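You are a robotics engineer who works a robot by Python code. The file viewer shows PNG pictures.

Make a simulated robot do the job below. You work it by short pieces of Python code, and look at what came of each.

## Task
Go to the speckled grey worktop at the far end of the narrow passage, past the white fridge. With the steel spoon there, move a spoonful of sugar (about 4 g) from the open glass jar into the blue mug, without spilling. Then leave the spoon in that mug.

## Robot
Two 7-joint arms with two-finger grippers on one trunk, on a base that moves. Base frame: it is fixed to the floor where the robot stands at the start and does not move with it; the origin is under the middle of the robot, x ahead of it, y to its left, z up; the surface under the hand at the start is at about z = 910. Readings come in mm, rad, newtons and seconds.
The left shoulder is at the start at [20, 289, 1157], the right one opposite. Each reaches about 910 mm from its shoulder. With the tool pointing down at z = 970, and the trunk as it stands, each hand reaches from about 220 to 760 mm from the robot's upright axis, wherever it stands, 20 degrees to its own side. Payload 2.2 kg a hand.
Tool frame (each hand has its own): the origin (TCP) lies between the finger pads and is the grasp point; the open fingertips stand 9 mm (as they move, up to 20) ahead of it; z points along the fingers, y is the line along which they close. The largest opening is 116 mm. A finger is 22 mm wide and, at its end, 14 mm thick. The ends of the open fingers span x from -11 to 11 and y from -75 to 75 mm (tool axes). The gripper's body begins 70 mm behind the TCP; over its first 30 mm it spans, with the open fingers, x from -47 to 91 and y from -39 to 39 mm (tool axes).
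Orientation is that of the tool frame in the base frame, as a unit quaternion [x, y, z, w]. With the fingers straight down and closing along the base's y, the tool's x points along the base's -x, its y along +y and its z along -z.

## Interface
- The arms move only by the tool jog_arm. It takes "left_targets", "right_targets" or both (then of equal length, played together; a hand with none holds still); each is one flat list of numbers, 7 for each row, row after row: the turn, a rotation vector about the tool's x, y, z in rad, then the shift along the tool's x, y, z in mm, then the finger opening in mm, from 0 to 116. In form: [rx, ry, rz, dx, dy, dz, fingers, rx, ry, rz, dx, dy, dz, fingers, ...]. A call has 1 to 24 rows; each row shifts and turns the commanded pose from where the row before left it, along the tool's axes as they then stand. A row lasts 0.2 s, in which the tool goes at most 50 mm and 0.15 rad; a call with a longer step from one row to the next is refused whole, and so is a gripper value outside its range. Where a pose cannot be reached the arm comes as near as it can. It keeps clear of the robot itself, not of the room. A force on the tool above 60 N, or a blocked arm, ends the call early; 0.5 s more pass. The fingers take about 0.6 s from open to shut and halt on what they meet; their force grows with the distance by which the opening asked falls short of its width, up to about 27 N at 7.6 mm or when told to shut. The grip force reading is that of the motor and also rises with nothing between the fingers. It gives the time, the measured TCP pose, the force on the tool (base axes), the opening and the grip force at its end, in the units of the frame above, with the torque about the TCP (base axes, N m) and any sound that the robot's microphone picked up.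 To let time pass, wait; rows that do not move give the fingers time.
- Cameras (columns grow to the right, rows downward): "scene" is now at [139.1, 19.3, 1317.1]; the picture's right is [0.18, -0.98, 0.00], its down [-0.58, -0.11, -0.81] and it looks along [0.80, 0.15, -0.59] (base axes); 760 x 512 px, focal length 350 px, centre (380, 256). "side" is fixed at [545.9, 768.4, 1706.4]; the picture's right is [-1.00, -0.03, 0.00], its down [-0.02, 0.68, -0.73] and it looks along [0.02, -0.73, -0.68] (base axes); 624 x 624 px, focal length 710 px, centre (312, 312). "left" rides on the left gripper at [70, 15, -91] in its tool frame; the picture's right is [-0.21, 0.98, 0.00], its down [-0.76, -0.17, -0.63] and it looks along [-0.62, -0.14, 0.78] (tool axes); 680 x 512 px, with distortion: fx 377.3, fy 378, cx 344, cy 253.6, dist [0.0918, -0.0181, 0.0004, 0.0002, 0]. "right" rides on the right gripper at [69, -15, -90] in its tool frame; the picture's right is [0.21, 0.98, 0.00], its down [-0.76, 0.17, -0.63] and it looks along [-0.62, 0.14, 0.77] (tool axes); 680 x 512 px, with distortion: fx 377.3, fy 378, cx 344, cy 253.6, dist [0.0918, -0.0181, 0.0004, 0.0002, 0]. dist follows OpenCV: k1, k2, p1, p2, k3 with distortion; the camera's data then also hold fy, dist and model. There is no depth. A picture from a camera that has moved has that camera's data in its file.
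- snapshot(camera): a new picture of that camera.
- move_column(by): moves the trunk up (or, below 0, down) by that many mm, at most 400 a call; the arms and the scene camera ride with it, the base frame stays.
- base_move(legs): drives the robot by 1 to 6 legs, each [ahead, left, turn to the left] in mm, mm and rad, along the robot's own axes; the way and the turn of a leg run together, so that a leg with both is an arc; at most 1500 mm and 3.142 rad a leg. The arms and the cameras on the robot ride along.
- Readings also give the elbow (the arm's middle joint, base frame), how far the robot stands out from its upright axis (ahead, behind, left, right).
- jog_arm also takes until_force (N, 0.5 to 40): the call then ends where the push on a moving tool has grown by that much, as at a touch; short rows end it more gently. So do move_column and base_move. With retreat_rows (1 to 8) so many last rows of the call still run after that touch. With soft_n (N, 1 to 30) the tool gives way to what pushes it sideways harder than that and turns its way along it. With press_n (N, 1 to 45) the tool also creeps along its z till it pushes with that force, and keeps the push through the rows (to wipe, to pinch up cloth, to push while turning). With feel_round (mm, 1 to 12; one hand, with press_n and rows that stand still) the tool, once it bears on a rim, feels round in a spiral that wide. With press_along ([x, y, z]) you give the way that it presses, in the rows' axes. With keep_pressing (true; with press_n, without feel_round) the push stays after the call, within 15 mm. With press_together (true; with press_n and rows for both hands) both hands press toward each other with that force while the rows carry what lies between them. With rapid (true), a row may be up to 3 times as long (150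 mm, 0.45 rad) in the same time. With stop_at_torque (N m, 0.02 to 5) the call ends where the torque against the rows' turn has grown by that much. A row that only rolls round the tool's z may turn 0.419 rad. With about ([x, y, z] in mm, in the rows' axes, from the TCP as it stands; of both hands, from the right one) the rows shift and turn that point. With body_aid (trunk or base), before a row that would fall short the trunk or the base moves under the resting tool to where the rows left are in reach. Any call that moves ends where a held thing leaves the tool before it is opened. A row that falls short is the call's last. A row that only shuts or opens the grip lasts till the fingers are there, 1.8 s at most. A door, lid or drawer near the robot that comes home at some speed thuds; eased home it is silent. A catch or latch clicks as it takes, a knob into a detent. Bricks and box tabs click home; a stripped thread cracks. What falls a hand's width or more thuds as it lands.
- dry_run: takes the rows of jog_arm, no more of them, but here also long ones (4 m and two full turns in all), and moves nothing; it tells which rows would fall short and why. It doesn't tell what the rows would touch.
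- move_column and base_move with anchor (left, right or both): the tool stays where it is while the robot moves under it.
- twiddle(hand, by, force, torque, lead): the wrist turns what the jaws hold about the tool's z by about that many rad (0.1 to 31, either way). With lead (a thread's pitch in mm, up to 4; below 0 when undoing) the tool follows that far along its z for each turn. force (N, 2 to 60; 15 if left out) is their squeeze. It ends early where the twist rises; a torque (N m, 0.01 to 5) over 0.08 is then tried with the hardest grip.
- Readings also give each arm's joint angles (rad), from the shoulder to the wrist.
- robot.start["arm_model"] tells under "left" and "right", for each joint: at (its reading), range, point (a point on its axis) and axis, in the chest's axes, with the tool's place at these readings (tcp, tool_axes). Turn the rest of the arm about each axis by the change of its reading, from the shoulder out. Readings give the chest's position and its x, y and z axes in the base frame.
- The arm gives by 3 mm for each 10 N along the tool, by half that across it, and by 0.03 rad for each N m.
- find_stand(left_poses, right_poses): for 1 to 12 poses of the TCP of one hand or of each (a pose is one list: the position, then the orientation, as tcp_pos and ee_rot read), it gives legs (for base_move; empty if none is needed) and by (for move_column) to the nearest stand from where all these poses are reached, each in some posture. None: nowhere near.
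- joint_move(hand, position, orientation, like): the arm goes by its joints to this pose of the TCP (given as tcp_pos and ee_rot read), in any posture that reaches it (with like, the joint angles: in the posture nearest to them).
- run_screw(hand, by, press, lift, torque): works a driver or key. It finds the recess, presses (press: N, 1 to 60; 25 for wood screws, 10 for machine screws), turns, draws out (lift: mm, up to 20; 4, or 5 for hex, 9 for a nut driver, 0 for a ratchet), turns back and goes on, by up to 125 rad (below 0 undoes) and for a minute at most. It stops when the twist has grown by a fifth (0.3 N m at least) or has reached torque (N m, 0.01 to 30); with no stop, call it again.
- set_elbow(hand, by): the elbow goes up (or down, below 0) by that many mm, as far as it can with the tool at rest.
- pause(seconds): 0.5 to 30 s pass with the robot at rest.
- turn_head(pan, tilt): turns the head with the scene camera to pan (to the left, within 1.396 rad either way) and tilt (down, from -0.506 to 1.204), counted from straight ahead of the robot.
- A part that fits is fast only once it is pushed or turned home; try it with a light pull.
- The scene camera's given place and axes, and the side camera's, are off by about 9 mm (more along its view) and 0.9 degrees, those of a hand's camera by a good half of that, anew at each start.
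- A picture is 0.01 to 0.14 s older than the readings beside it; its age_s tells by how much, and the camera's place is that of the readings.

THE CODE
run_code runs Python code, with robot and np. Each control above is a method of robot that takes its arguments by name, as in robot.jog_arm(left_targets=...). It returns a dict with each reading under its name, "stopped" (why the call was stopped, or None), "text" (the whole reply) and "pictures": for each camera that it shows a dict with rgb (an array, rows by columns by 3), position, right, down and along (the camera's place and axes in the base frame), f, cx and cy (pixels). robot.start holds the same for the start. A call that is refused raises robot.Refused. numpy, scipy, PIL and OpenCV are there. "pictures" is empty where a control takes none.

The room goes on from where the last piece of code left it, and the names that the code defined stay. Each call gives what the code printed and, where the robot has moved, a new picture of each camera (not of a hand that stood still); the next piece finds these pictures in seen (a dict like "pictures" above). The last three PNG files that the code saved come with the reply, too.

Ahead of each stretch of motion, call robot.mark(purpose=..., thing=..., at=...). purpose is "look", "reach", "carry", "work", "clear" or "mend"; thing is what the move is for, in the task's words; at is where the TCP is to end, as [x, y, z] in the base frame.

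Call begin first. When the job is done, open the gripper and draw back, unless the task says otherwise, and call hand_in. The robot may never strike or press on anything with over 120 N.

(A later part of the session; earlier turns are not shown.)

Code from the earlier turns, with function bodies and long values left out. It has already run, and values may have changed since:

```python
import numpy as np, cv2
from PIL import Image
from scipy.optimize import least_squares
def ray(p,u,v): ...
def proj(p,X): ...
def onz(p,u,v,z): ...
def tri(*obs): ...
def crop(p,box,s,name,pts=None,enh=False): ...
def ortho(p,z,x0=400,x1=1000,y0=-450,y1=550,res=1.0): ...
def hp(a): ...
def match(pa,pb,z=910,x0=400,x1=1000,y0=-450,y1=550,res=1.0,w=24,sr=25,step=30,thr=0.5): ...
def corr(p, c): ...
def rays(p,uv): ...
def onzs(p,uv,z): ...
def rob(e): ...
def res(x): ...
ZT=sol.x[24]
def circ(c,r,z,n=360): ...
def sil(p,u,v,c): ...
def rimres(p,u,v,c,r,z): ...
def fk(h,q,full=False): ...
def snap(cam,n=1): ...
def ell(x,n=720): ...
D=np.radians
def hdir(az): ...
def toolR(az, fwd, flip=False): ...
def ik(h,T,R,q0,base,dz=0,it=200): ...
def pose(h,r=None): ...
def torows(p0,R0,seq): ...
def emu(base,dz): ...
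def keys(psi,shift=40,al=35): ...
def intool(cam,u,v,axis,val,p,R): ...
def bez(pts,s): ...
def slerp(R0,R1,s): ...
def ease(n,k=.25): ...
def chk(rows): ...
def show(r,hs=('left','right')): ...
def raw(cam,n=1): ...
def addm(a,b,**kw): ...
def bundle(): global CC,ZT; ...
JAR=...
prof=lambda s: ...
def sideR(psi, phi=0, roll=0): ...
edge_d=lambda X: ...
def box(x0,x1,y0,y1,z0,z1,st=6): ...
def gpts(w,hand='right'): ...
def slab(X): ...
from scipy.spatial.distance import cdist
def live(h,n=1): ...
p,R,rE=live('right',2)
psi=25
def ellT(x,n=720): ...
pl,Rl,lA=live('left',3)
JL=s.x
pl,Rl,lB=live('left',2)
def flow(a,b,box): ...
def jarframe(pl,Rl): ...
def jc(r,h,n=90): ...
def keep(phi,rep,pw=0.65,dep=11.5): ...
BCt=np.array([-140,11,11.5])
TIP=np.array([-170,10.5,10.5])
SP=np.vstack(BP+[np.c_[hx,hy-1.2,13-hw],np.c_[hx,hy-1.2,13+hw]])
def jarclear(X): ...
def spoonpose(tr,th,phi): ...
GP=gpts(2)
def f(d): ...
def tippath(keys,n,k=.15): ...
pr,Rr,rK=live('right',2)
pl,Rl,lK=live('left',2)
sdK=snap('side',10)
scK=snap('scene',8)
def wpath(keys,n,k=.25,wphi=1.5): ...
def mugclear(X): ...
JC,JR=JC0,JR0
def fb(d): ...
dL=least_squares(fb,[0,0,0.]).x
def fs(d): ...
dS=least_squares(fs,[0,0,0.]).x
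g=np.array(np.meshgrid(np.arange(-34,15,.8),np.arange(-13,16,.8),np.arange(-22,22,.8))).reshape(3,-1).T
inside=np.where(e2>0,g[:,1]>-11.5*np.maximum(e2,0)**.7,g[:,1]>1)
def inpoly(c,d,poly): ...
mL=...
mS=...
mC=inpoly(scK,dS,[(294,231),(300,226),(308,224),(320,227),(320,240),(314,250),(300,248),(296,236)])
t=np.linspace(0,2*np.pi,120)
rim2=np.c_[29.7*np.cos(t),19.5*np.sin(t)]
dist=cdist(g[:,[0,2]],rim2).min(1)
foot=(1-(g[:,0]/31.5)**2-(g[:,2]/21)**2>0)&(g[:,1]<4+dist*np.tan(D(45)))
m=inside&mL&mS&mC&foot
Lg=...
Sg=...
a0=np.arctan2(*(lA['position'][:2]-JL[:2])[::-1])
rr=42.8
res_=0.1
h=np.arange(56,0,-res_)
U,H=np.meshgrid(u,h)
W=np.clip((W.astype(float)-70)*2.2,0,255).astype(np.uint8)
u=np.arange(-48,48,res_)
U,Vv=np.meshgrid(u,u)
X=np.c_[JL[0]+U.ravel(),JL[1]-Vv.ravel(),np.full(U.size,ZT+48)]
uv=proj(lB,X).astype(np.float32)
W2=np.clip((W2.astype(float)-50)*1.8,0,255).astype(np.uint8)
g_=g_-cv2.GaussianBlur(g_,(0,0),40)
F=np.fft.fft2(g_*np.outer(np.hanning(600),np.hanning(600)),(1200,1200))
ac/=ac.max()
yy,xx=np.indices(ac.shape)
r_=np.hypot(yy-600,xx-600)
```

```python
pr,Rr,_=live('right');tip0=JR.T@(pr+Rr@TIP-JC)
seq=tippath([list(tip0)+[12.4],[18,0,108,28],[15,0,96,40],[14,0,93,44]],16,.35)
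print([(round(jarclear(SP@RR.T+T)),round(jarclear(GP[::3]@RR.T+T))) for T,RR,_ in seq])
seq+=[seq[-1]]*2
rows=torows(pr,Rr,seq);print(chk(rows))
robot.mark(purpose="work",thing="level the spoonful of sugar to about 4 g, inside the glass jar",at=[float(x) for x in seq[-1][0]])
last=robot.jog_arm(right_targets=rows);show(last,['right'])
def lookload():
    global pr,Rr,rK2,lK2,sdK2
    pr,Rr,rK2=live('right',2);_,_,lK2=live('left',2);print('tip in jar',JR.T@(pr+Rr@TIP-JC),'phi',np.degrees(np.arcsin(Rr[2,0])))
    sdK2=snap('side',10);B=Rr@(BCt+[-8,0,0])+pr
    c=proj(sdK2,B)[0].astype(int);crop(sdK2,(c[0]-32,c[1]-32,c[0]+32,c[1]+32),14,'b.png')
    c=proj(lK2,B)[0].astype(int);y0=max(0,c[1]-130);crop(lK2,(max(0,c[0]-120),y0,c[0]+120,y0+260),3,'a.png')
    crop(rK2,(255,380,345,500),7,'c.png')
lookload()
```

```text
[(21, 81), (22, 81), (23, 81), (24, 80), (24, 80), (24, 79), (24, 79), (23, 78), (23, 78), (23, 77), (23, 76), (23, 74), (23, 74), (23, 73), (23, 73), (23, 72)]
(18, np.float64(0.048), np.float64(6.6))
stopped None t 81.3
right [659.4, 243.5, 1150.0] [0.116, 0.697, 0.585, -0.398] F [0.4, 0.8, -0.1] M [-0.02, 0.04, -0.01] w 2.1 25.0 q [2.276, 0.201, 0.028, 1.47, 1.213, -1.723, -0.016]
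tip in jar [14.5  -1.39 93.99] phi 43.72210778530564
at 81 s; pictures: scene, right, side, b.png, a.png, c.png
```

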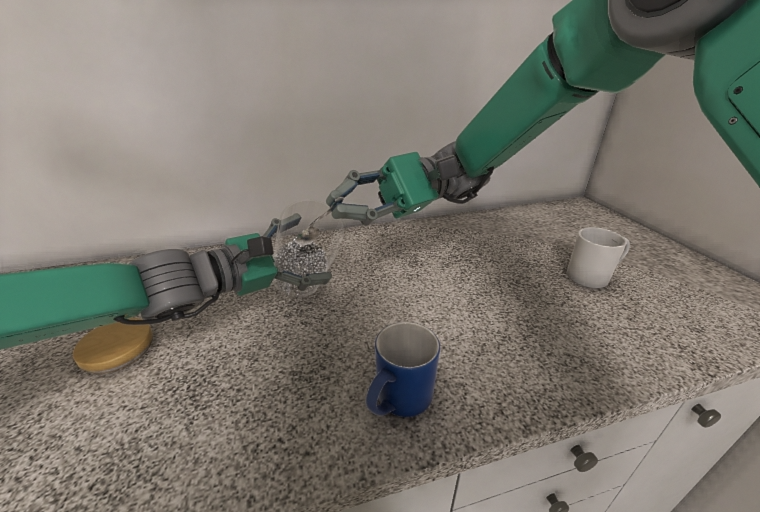

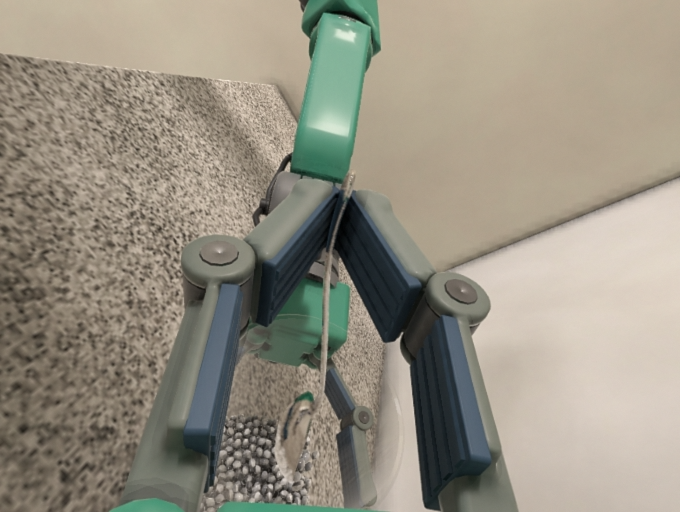

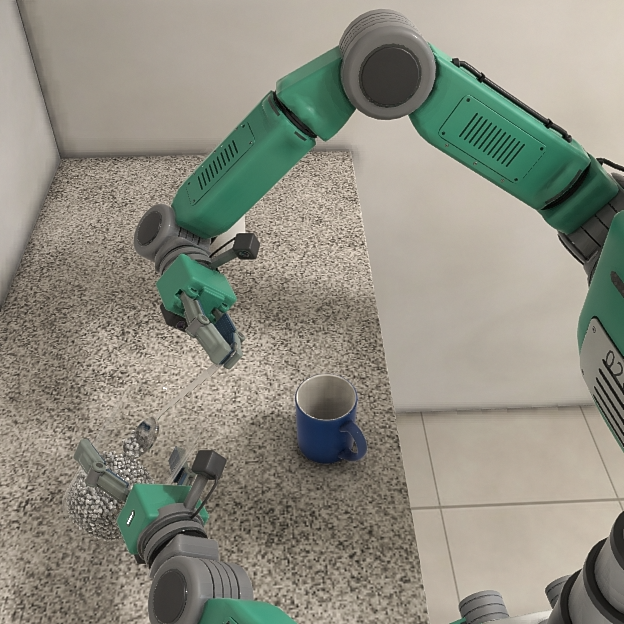

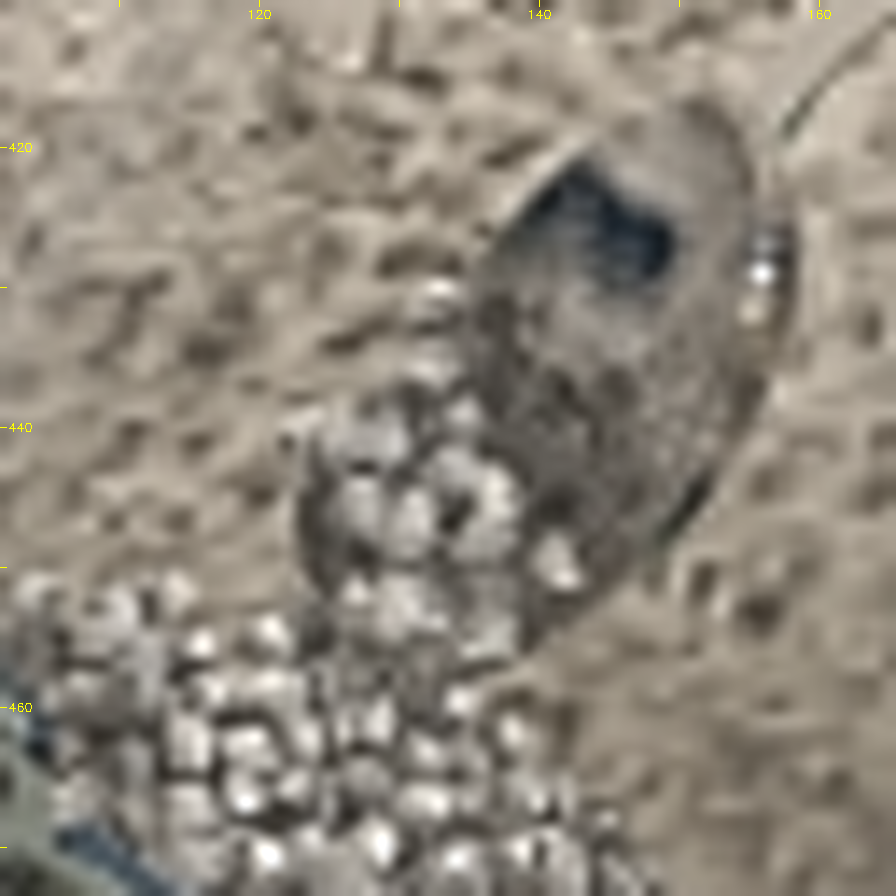

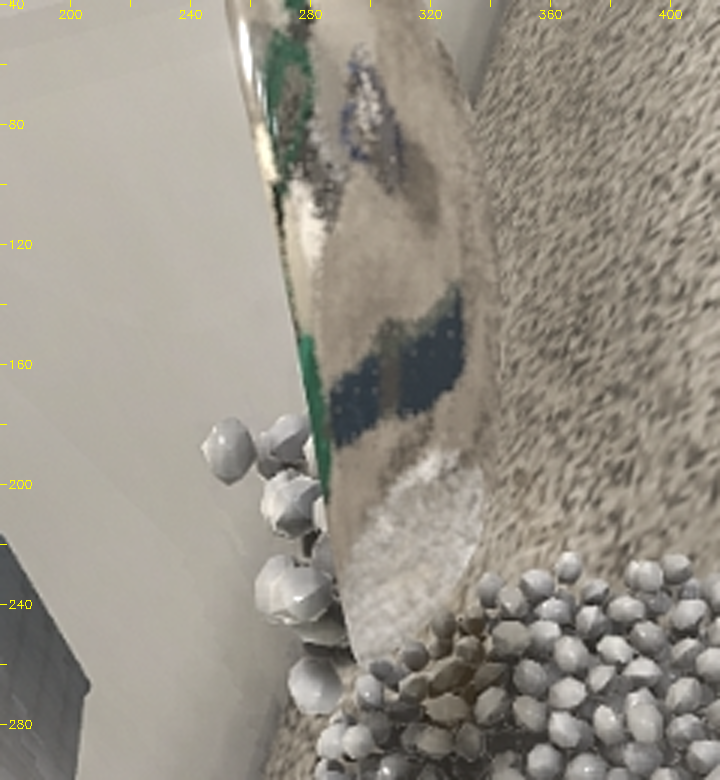

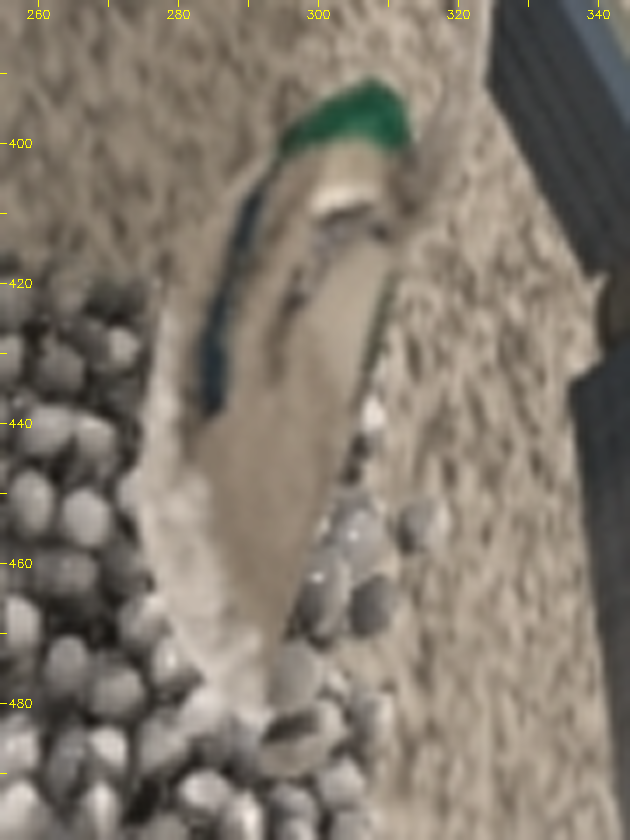

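```python
def tipto(phi,n=6,dj=(0,0,0)):
    global last
    pr,Rr,_=live('right');t0=pr+Rr@TIP;R1=sideR(psi,phi);t1=t0+JR@np.array(dj,float)
    seq=[(t0+(t1-t0)*s-slerp(Rr,R1,s)@TIP,slerp(Rr,R1,s),0) for s in ease(n,.35)];seq+=[seq[-1]]*2
    print('clear',round(jarclear(SP@R1.T+seq[-1][0])),round(jarclear(GP[::3]@R1.T+seq[-1][0])))
    last=robot.jog_arm(right_targets=torows(pr,Rr,seq));show(last,['right'])
tipto(49,6,(-3,1,0));lookload()
```

```text
clear 23 74
stopped None t 83.0
right [666.9, 247.6, 1160.1] [0.144, 0.693, 0.563, -0.427] F [0.1, 0.7, -0.2] M [-0.03, 0.02, 0.0] w 2.1 24.4 q [2.269, 0.206, 0.056, 1.424, 1.203, -1.719, 0.122]
tip in jar [12.46  1.06 93.45] phi 48.94483937592077
at 83 s; pictures: scene, right, side, b.png, a.png, c.png
```

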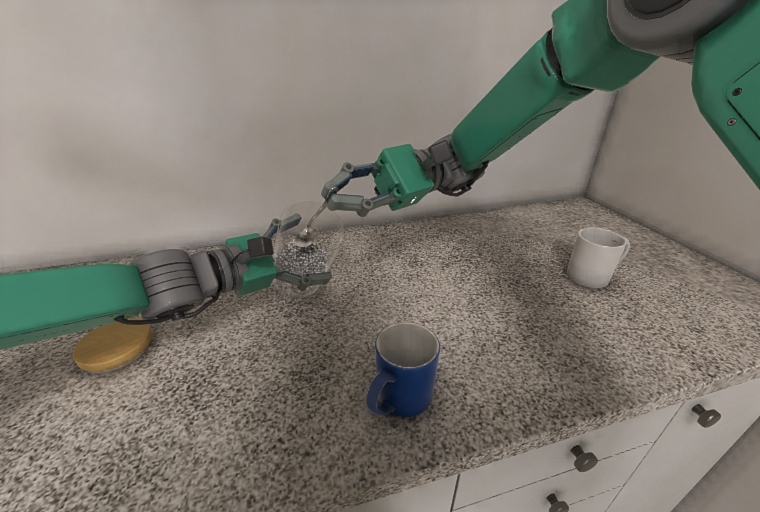

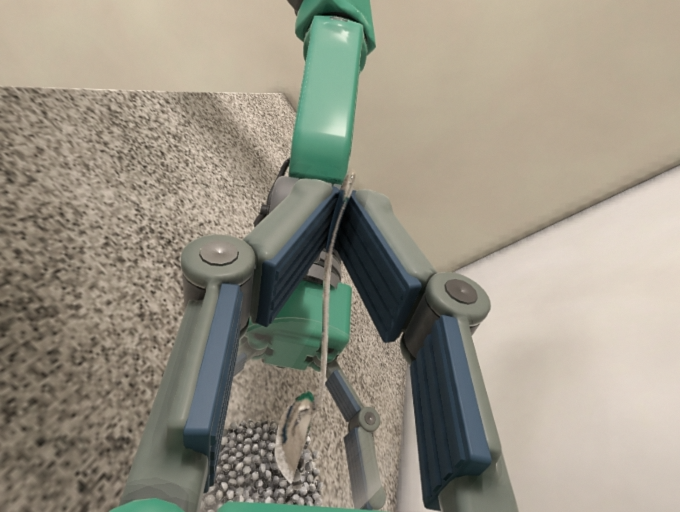

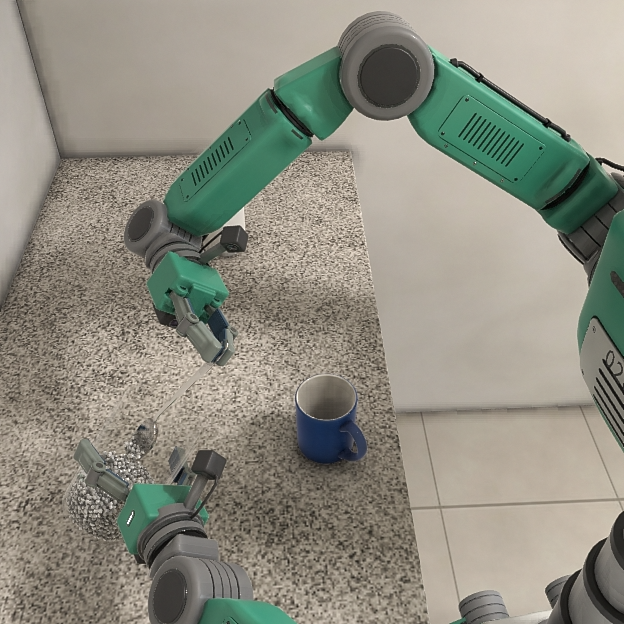

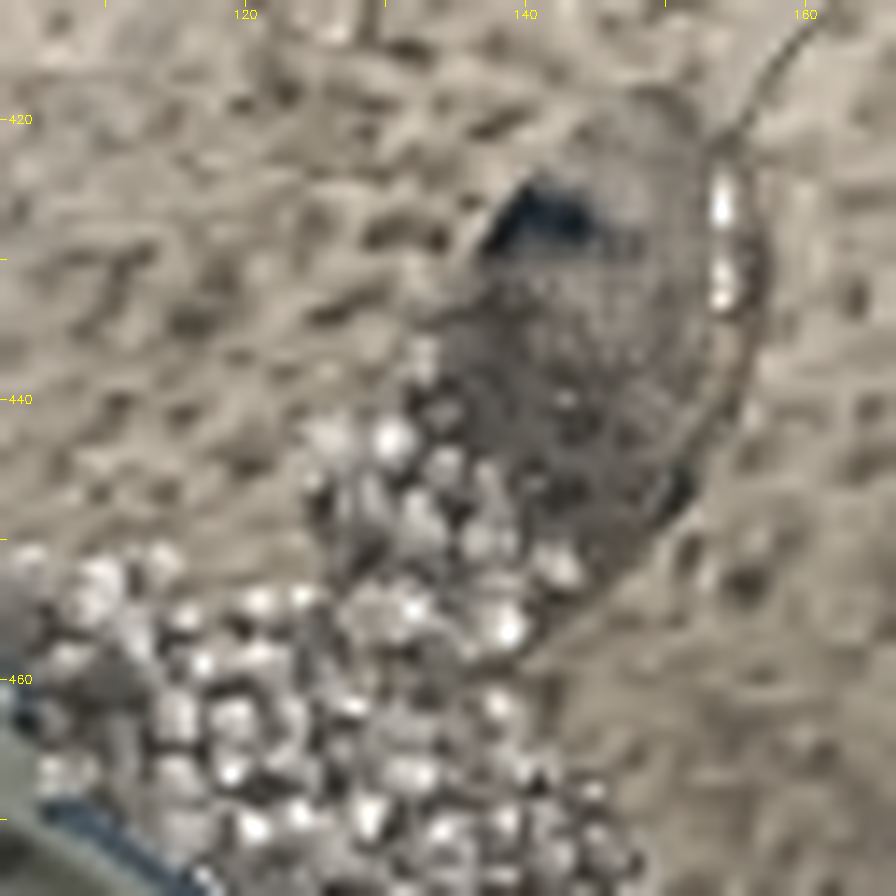

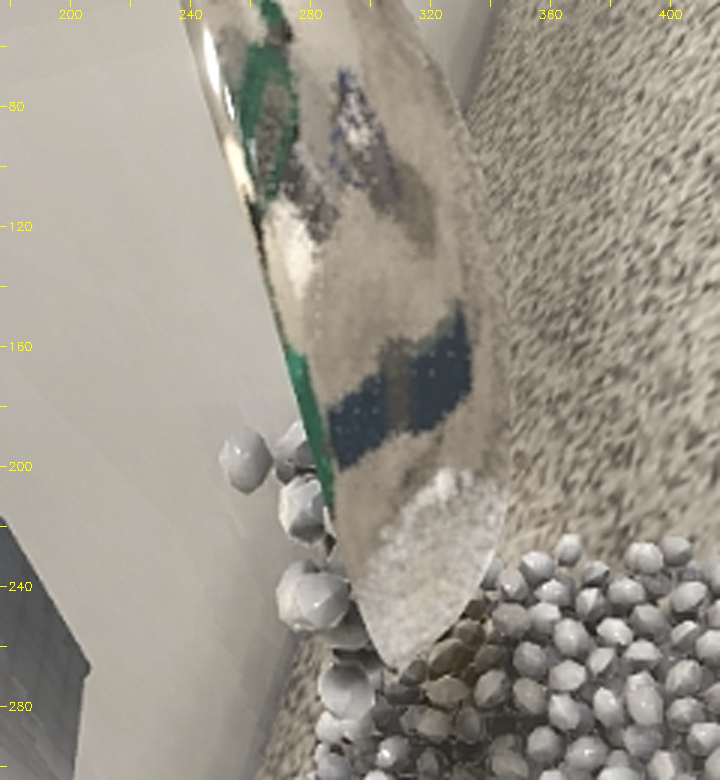

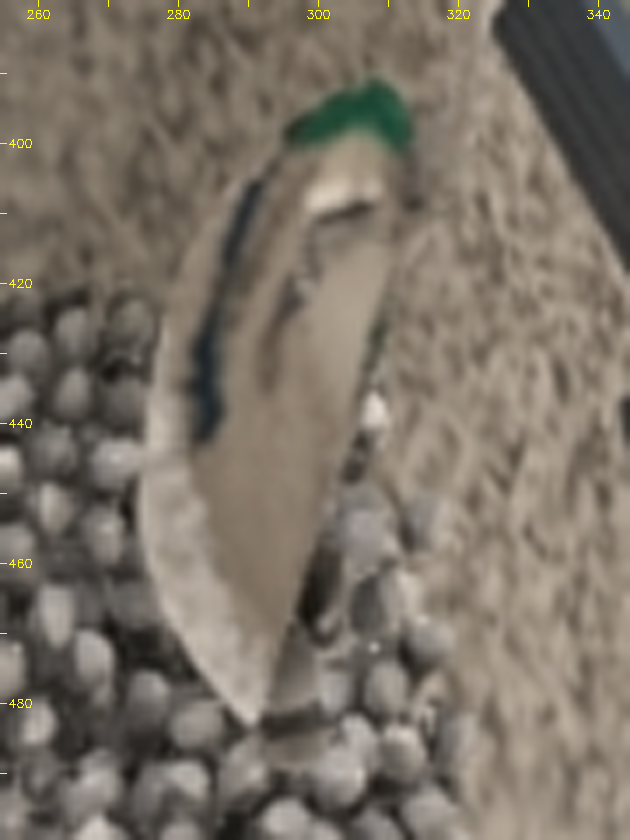

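```python
tipto(54,6,(-3,0,0));lookload()
```

```text
clear 21 73
stopped None t 84.7
right [673.3, 251.8, 1166.8] [0.176, 0.683, 0.547, -0.45] F [0.2, 0.6, -0.5] M [0.0, 0.07, 0.0] w 2.1 24.4 q [2.265, 0.201, 0.059, 1.389, 1.22, -1.726, 0.239]
tip in jar [ 9.99 -0.32 94.39] phi 53.86363603173609
at 85 s; pictures: scene, right, side, b.png, a.png, c.png
```

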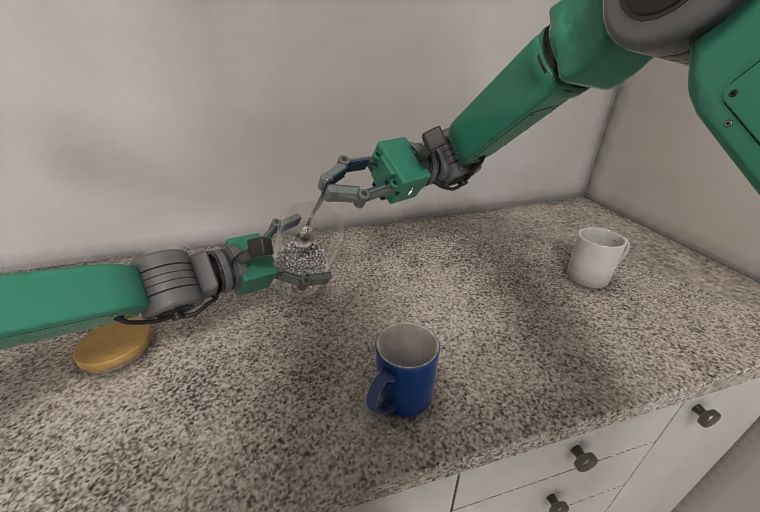

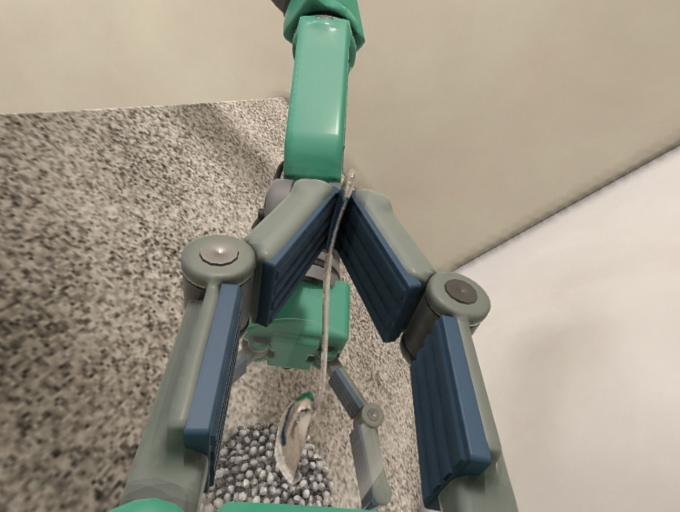

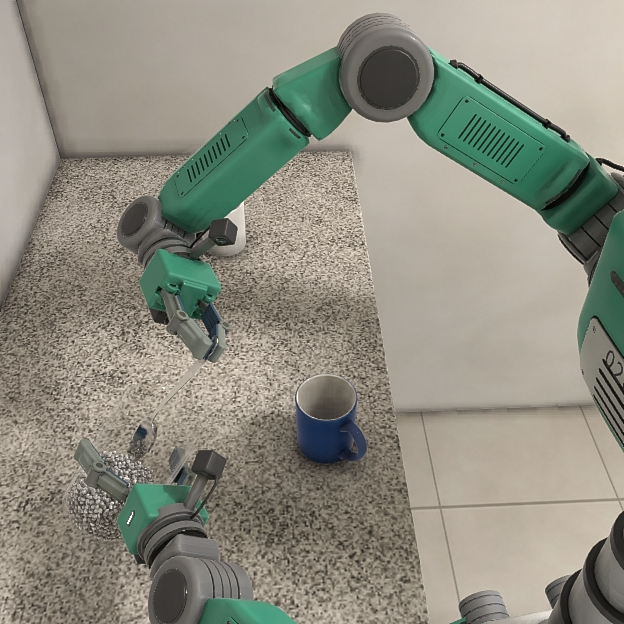

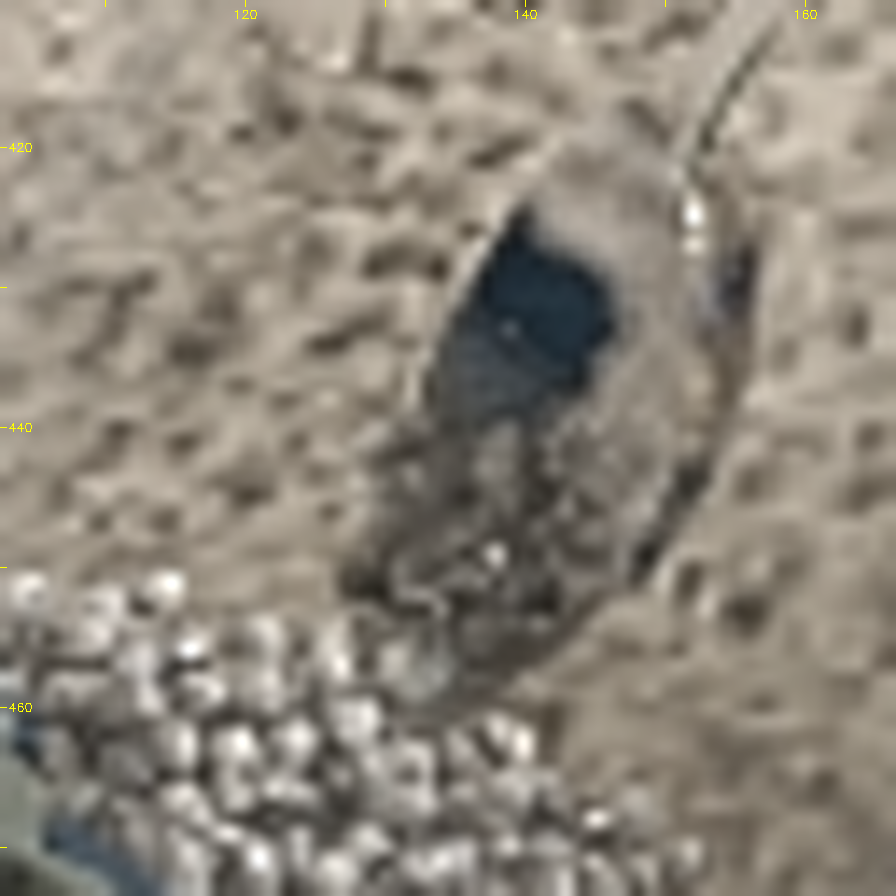

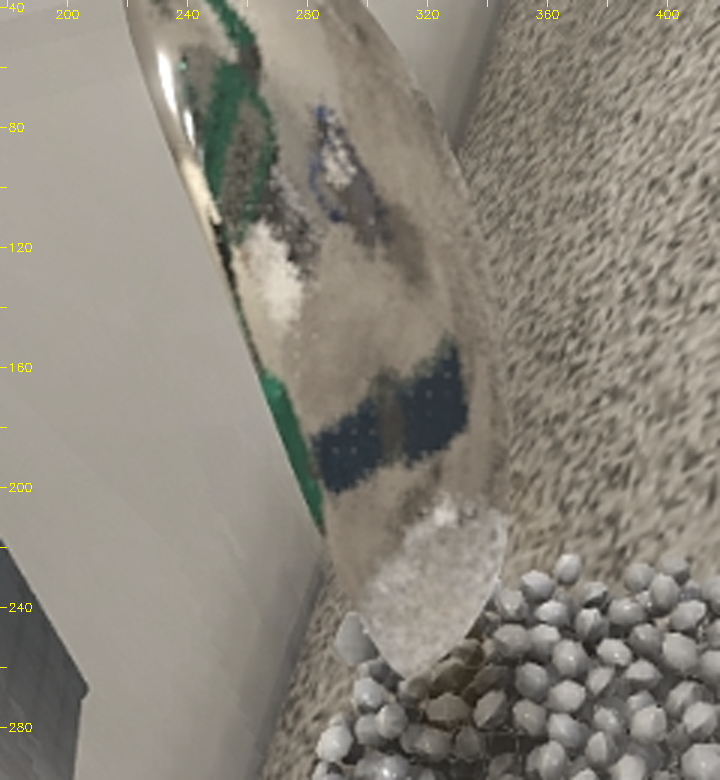

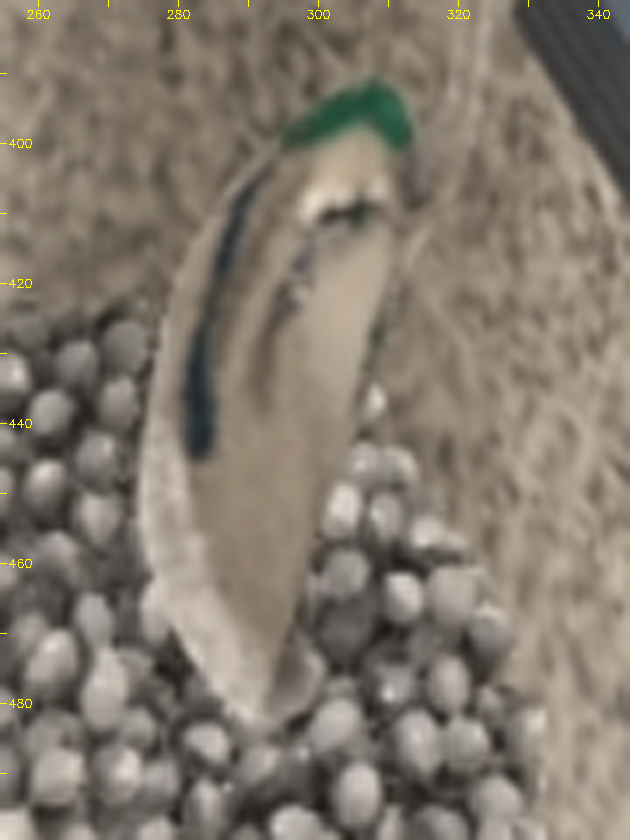

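```python
def bowlfit(c,pts,w=1.,ex=None):
    def f(d):
        Bo=proj(c,ellT(np.r_[BCt+d,-.05,0,0,29.7,19.5])@Rr.T+pr)
        return [np.min(np.linalg.norm(Bo-q,axis=1))*w for q in pts]+list(d/3)
    return least_squares(f,[0,0,0.]).x
def shifted(c,d):
    q=dict(c);q['position']=c['position']-Rr@d;return q
dl=bowlfit(lK2,[(311,263),(285,215),(265,162),(235,85),(220,40)],.3);ds=bowlfit(sdK2,[(133,461.5),(143,455),(150,447),(156,433),(132,438),(140,423),(151,415.5)]);dr=bowlfit(rK2,[(291,483),(307,391.5),(309,425),(299,460)],.6)
print(dl,ds,dr)
X,e=tri((shifted(lK2,dl),296,250),(shifted(sdK2,ds),132,457),(shifted(rK2,dr),295.5,475));print(Rr.T@(X-pr)-BCt,e)
# random sequential packing of 6 mm spheres in the bowl under the seen heap's top
rng=np.random.default_rng(0)
a,b=29.3,19
xs,zs=np.meshgrid(np.arange(-a,a,.5),np.arange(-b,b,.5));ee=1-(xs/a)**2-(zs/b)**2;k=ee>0
surf=np.c_[xs[k],-11.5*ee[k]**.7,zs[k]]
from scipy.spatial import cKDTree
gg=np.array(np.meshgrid(np.arange(-32,6,.7),np.arange(-11,12,.7),np.arange(-20,20,.7))).reshape(3,-1).T
e2=1-(gg[:,0]/a)**2-(gg[:,2]/b)**2;dsurf=cKDTree(surf).query(gg)[0]
up=np.array([np.sin(D(40)),np.cos(D(40)),0])
for skin in(0,1.5):
  for d_ in(6.0,6.3):
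    ok=(dsurf>3+skin)&np.where(e2>0,gg[:,1]>-11.5*np.maximum(e2,0)**.7,False)&(gg[:,1]<np.interp(gg[:,0],[-30,-14,-6,0],[4,7,4,3]))&(gg[:,0]<np.interp(gg[:,1],[-9,0,5],[0,-1,-3]))
    Ns=[]
    for it in range(6):
        c=gg[ok];c=c[np.argsort(c@up+rng.normal(0,1.6,len(c)))];n=0
        while len(c): q=c[0];n+=1;c=c[np.linalg.norm(c-q,axis=1)>d_]
        Ns.append(n+1)
    print(skin,d_,Ns)
```

```text
[ 1.3  -0.18  5.58] [ 1.63 -3.04  2.14] [ 0.33 -0.15 -0.67]
[-32.36   2.66  -2.1 ] [5.2, 5.4, 4.1]
0 6.0 [45, 44, 41, 45, 44, 44]
0 6.3 [38, 39, 40, 38, 37, 40]
1.5 6.0 [36, 38, 36, 39, 36, 39]
1.5 6.3 [33, 34, 32, 31, 33, 34]
at 85 s; pictures: none, as the robot has not moved
```

```python
pr,Rr,_=live('right');tip0=JR.T@(pr+Rr@TIP-JC)
seq=tippath([list(tip0)+[54],[3,0,66,45],[4,0,48,44],[8.5,0,31.5,43.5]],18,.25)
print([(round(jarclear(SP@RR.T+T)),round(jarclear(GP[::3]@RR.T+T))) for T,RR,_ in seq])
rows=torows(pr,Rr,seq);print(chk(rows))
robot.mark(purpose="mend",thing="spoonful of sugar slid back into the jar: scoop again, less deep",at=[float(x) for x in seq[-1][0]])
last=robot.jog_arm(right_targets=rows,until_force=4.0);show(last,['right'])
pr,Rr,rM=live('right',2);_,_,lM=live('left',2);print('tip in jar',JR.T@(pr+Rr@TIP-JC))
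ax_=np.array([[x,0,z] for x in(-30,-25,-20,-15,-10,-5,0) for z in(-1,1)],float);ax_[:,2]*=19.5*np.sqrt(1-(ax_[:,0]/30)**2)
crop(lM,(250,200,520,460),4,'a.png',proj(shifted(lM,dl),(ax_+BCt)@Rr.T+pr));crop(rM,(240,375,370,512),7,'b.png',proj(rM,(ax_+BCt)@Rr.T+pr))
```

```text
[(23, 74), (23, 73), (24, 71), (24, 69), (24, 67), (24, 64), (24, 61), (24, 56), (24, 51), (23, 47), (21, 42), (19, 37), (18, 32), (17, 27), (16, 23), (16, 20), (16, 18), (16, 17)]
(18, np.float64(0.027), np.float64(7.5))
stopped None t 89.4
right [683.5, 256.3, 1096.1] [0.113, 0.697, 0.585, -0.399] F [0.2, -0.2, -0.8] M [0.0, 0.01, -0.01] w 2.1 25.1 q [2.103, 0.216, 0.105, 1.316, 1.175, -1.688, -0.019]
tip in jar [ 7.21  1.39 31.76]
at 90 s; pictures: scene, right, side, a.png, b.png
```

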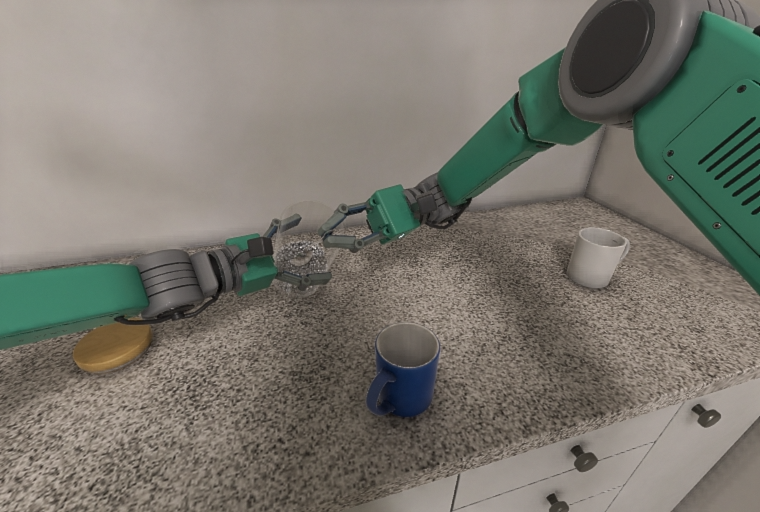

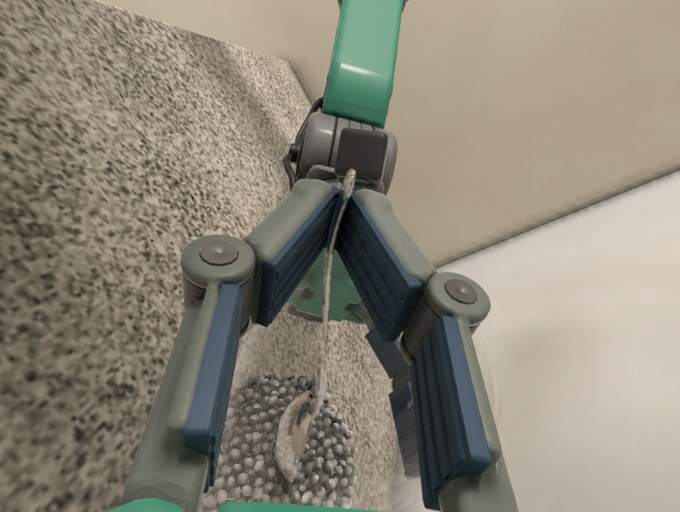

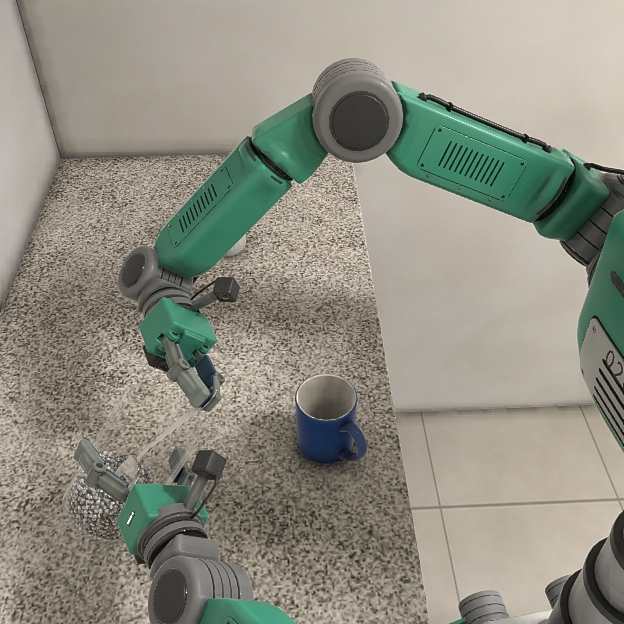

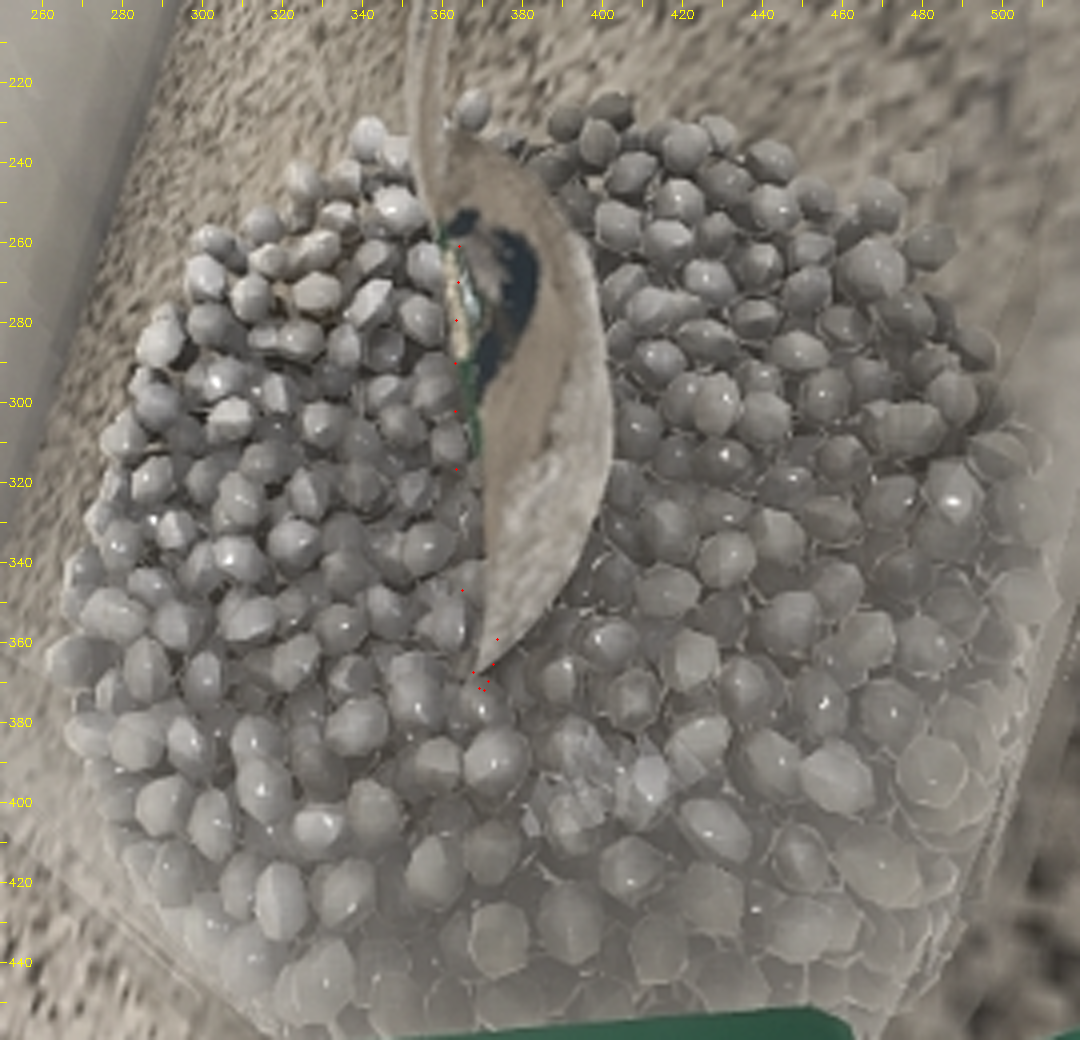

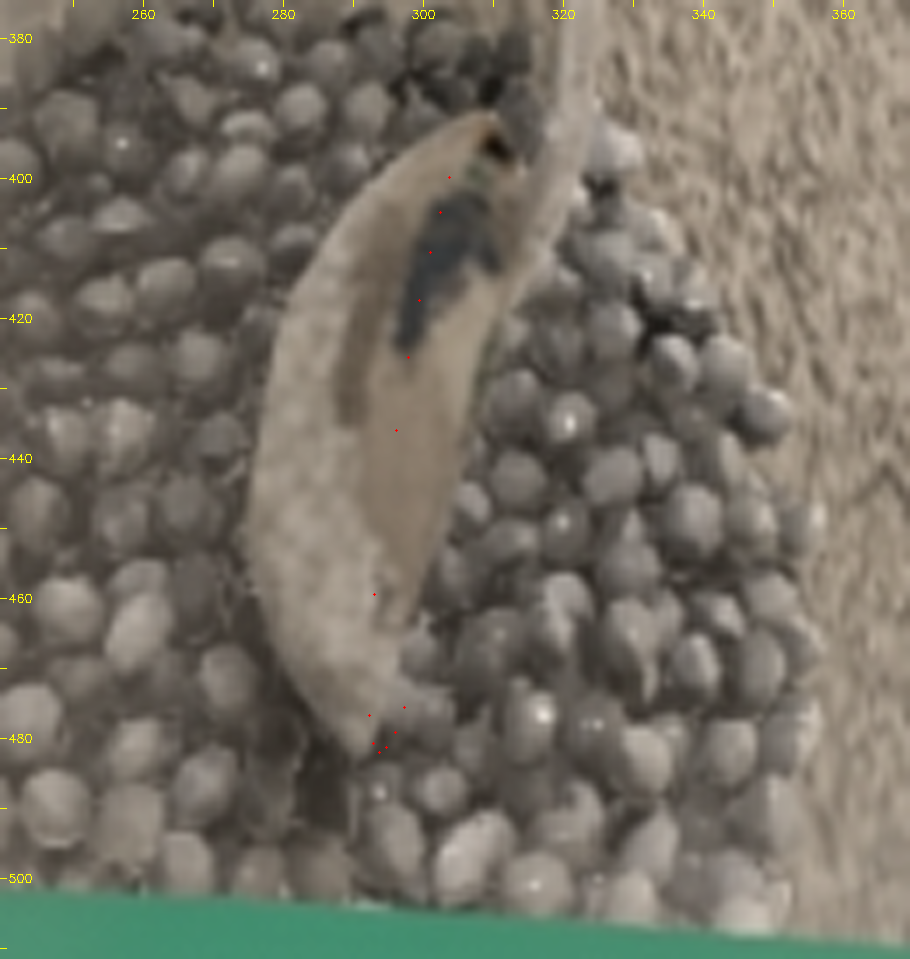

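```python
tip0=JR.T@(pr+Rr@TIP-JC)
seq=tippath([list(tip0)+[43.5],[10,0,27.3,43.3],[19,0,30,41],[27,0,45,40],[29,0,62,39],[28,0,76,36]],18)
print([(round(jarclear(SP@RR.T+T)),round(jarclear(GP[::3]@RR.T+T))) for T,RR,_ in seq])
rows=torows(pr,Rr,seq);print(chk(rows))
robot.mark(purpose="work",thing="scoop a spoonful of sugar in the glass jar",at=[float(x) for x in seq[-1][0]])
last=robot.jog_arm(right_targets=rows,until_force=4.0);show(last,['right'])
lookload()
```

```text
[(15, 16), (15, 13), (17, 12), (18, 12), (19, 12), (19, 14), (18, 17), (16, 21), (16, 25), (15, 28), (15, 32), (14, 36), (14, 39), (14, 43), (15, 46), (15, 49), (15, 50), (16, 51)]
(18, np.float64(0.02), np.float64(4.2))
stopped None t 94.1
right [667.0, 247.6, 1123.6] [0.067, 0.703, 0.609, -0.36] F [0.1, 0.0, -0.6] M [-0.02, 0.06, 0.0] w 2.1 24.9 q [2.203, 0.241, 0.096, 1.422, 1.159, -1.676, -0.152]
tip in jar [28.51  0.32 76.05] phi 35.98846428131451
at 94 s; pictures: scene, right, side, b.png, a.png, c.png
```

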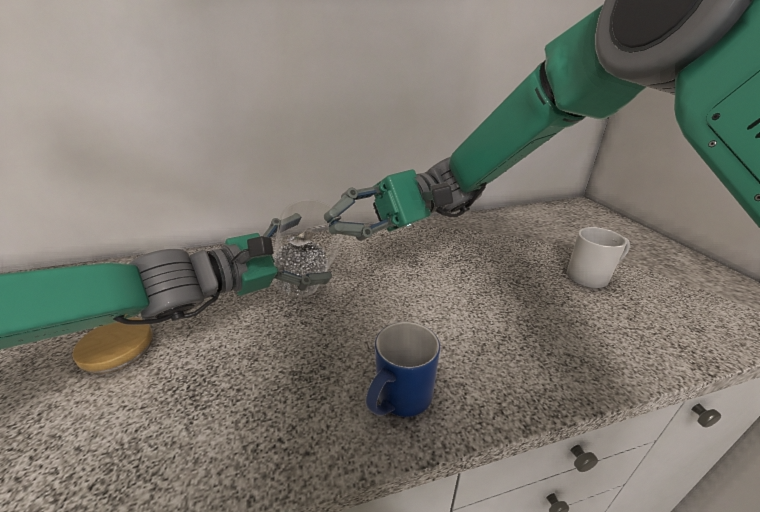

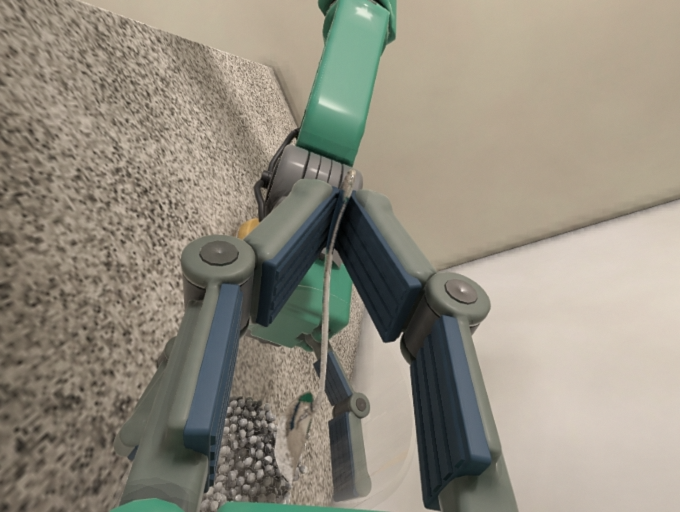

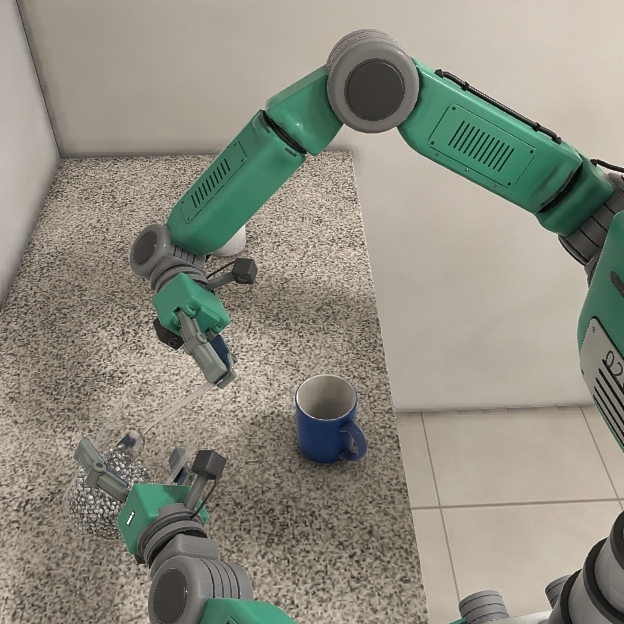

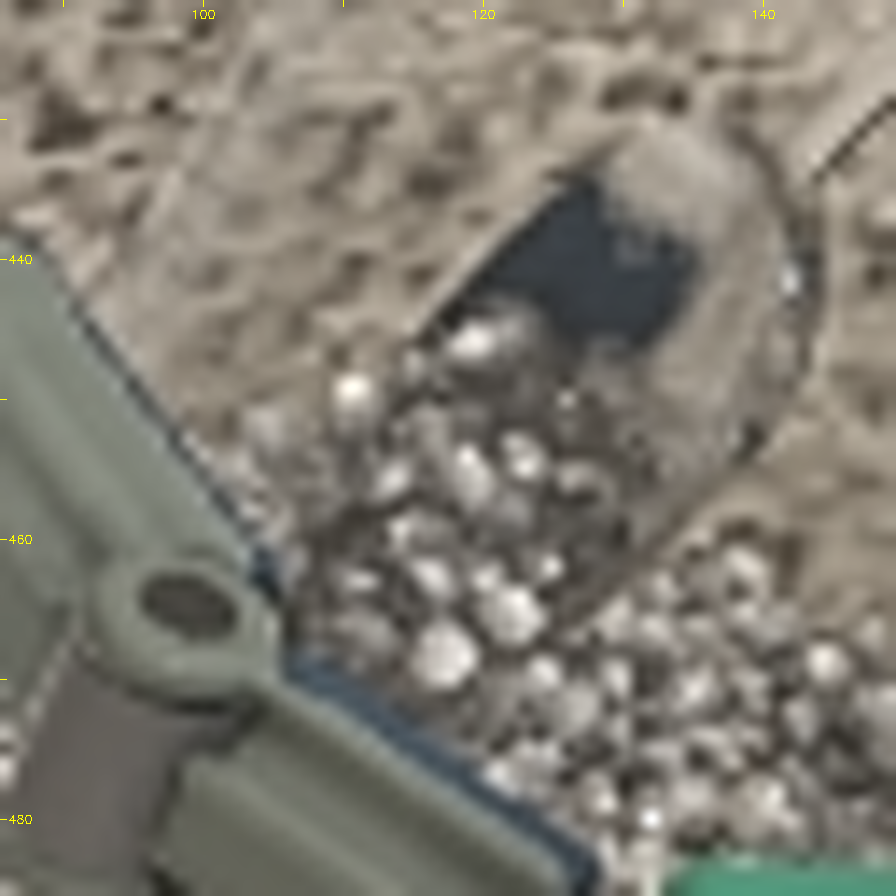

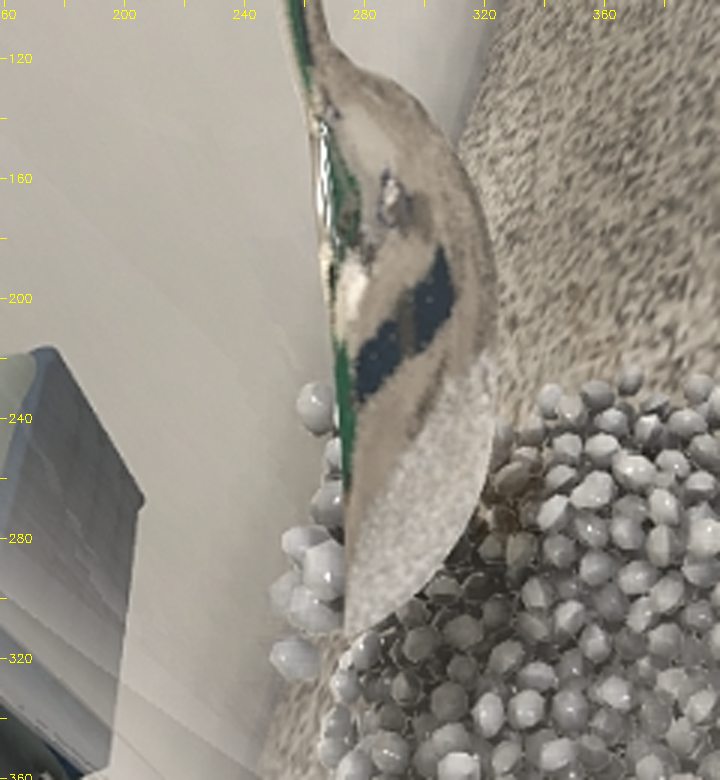

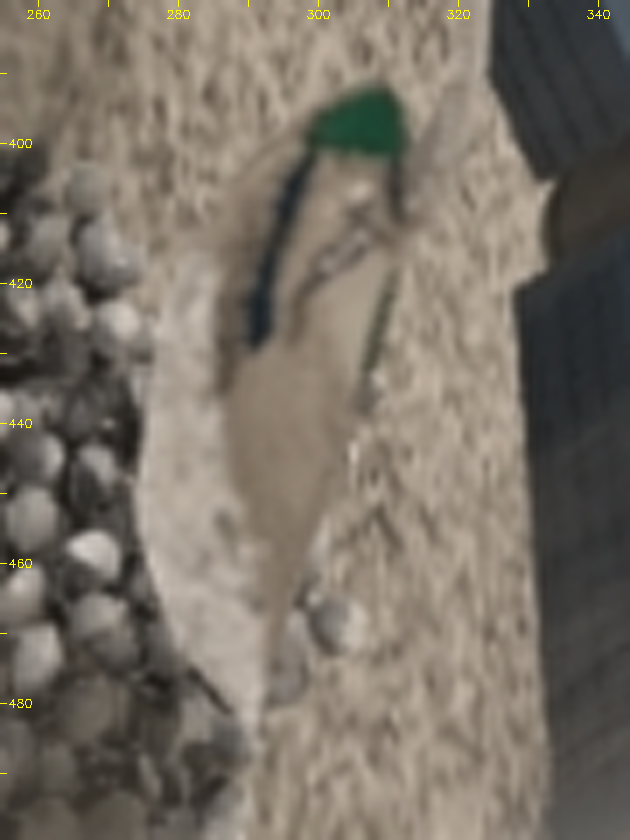

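```python
tip0=JR.T@(pr+Rr@TIP-JC)
seq=tippath([list(tip0)+[36],[26,0,87,28],[23,0,105,19],[21,0,122,10]],13,.3)
print(min(jarclear(SP@RR.T+T) for T,RR,_ in seq))
seq+=[seq[-1]]
rows=torows(pr,Rr,seq);print(chk(rows))
robot.mark(purpose="carry",thing="spoonful of sugar, out of the glass jar",at=[float(x) for x in seq[-1][0]])
last=robot.jog_arm(right_targets=rows);show(last,['right'])
lookload()
scK2=snap('scene',8);c=proj(scK2,Rr@BCt+pr)[0].astype(int);crop(scK2,(c[0]-30,c[1]-22,c[0]+30,c[1]+22),14,'c.png')
```

```text
15.301257168269352
(14, np.float64(0.05), np.float64(8.4))
stopped None t 97.4
right [612.7, 222.4, 1087.5] [-0.091, 0.702, 0.673, -0.214] F [1.1, -0.1, -1.1] M [-0.03, 0.04, 0.02] w 2.1 24.7 q [2.238, 0.339, 0.105, 1.653, 1.054, -1.573, -0.764]
tip in jar [ 20.38  -0.51 121.48] phi 10.16714021565635
at 97 s; pictures: scene, right, side, b.png, a.png, c.png
```

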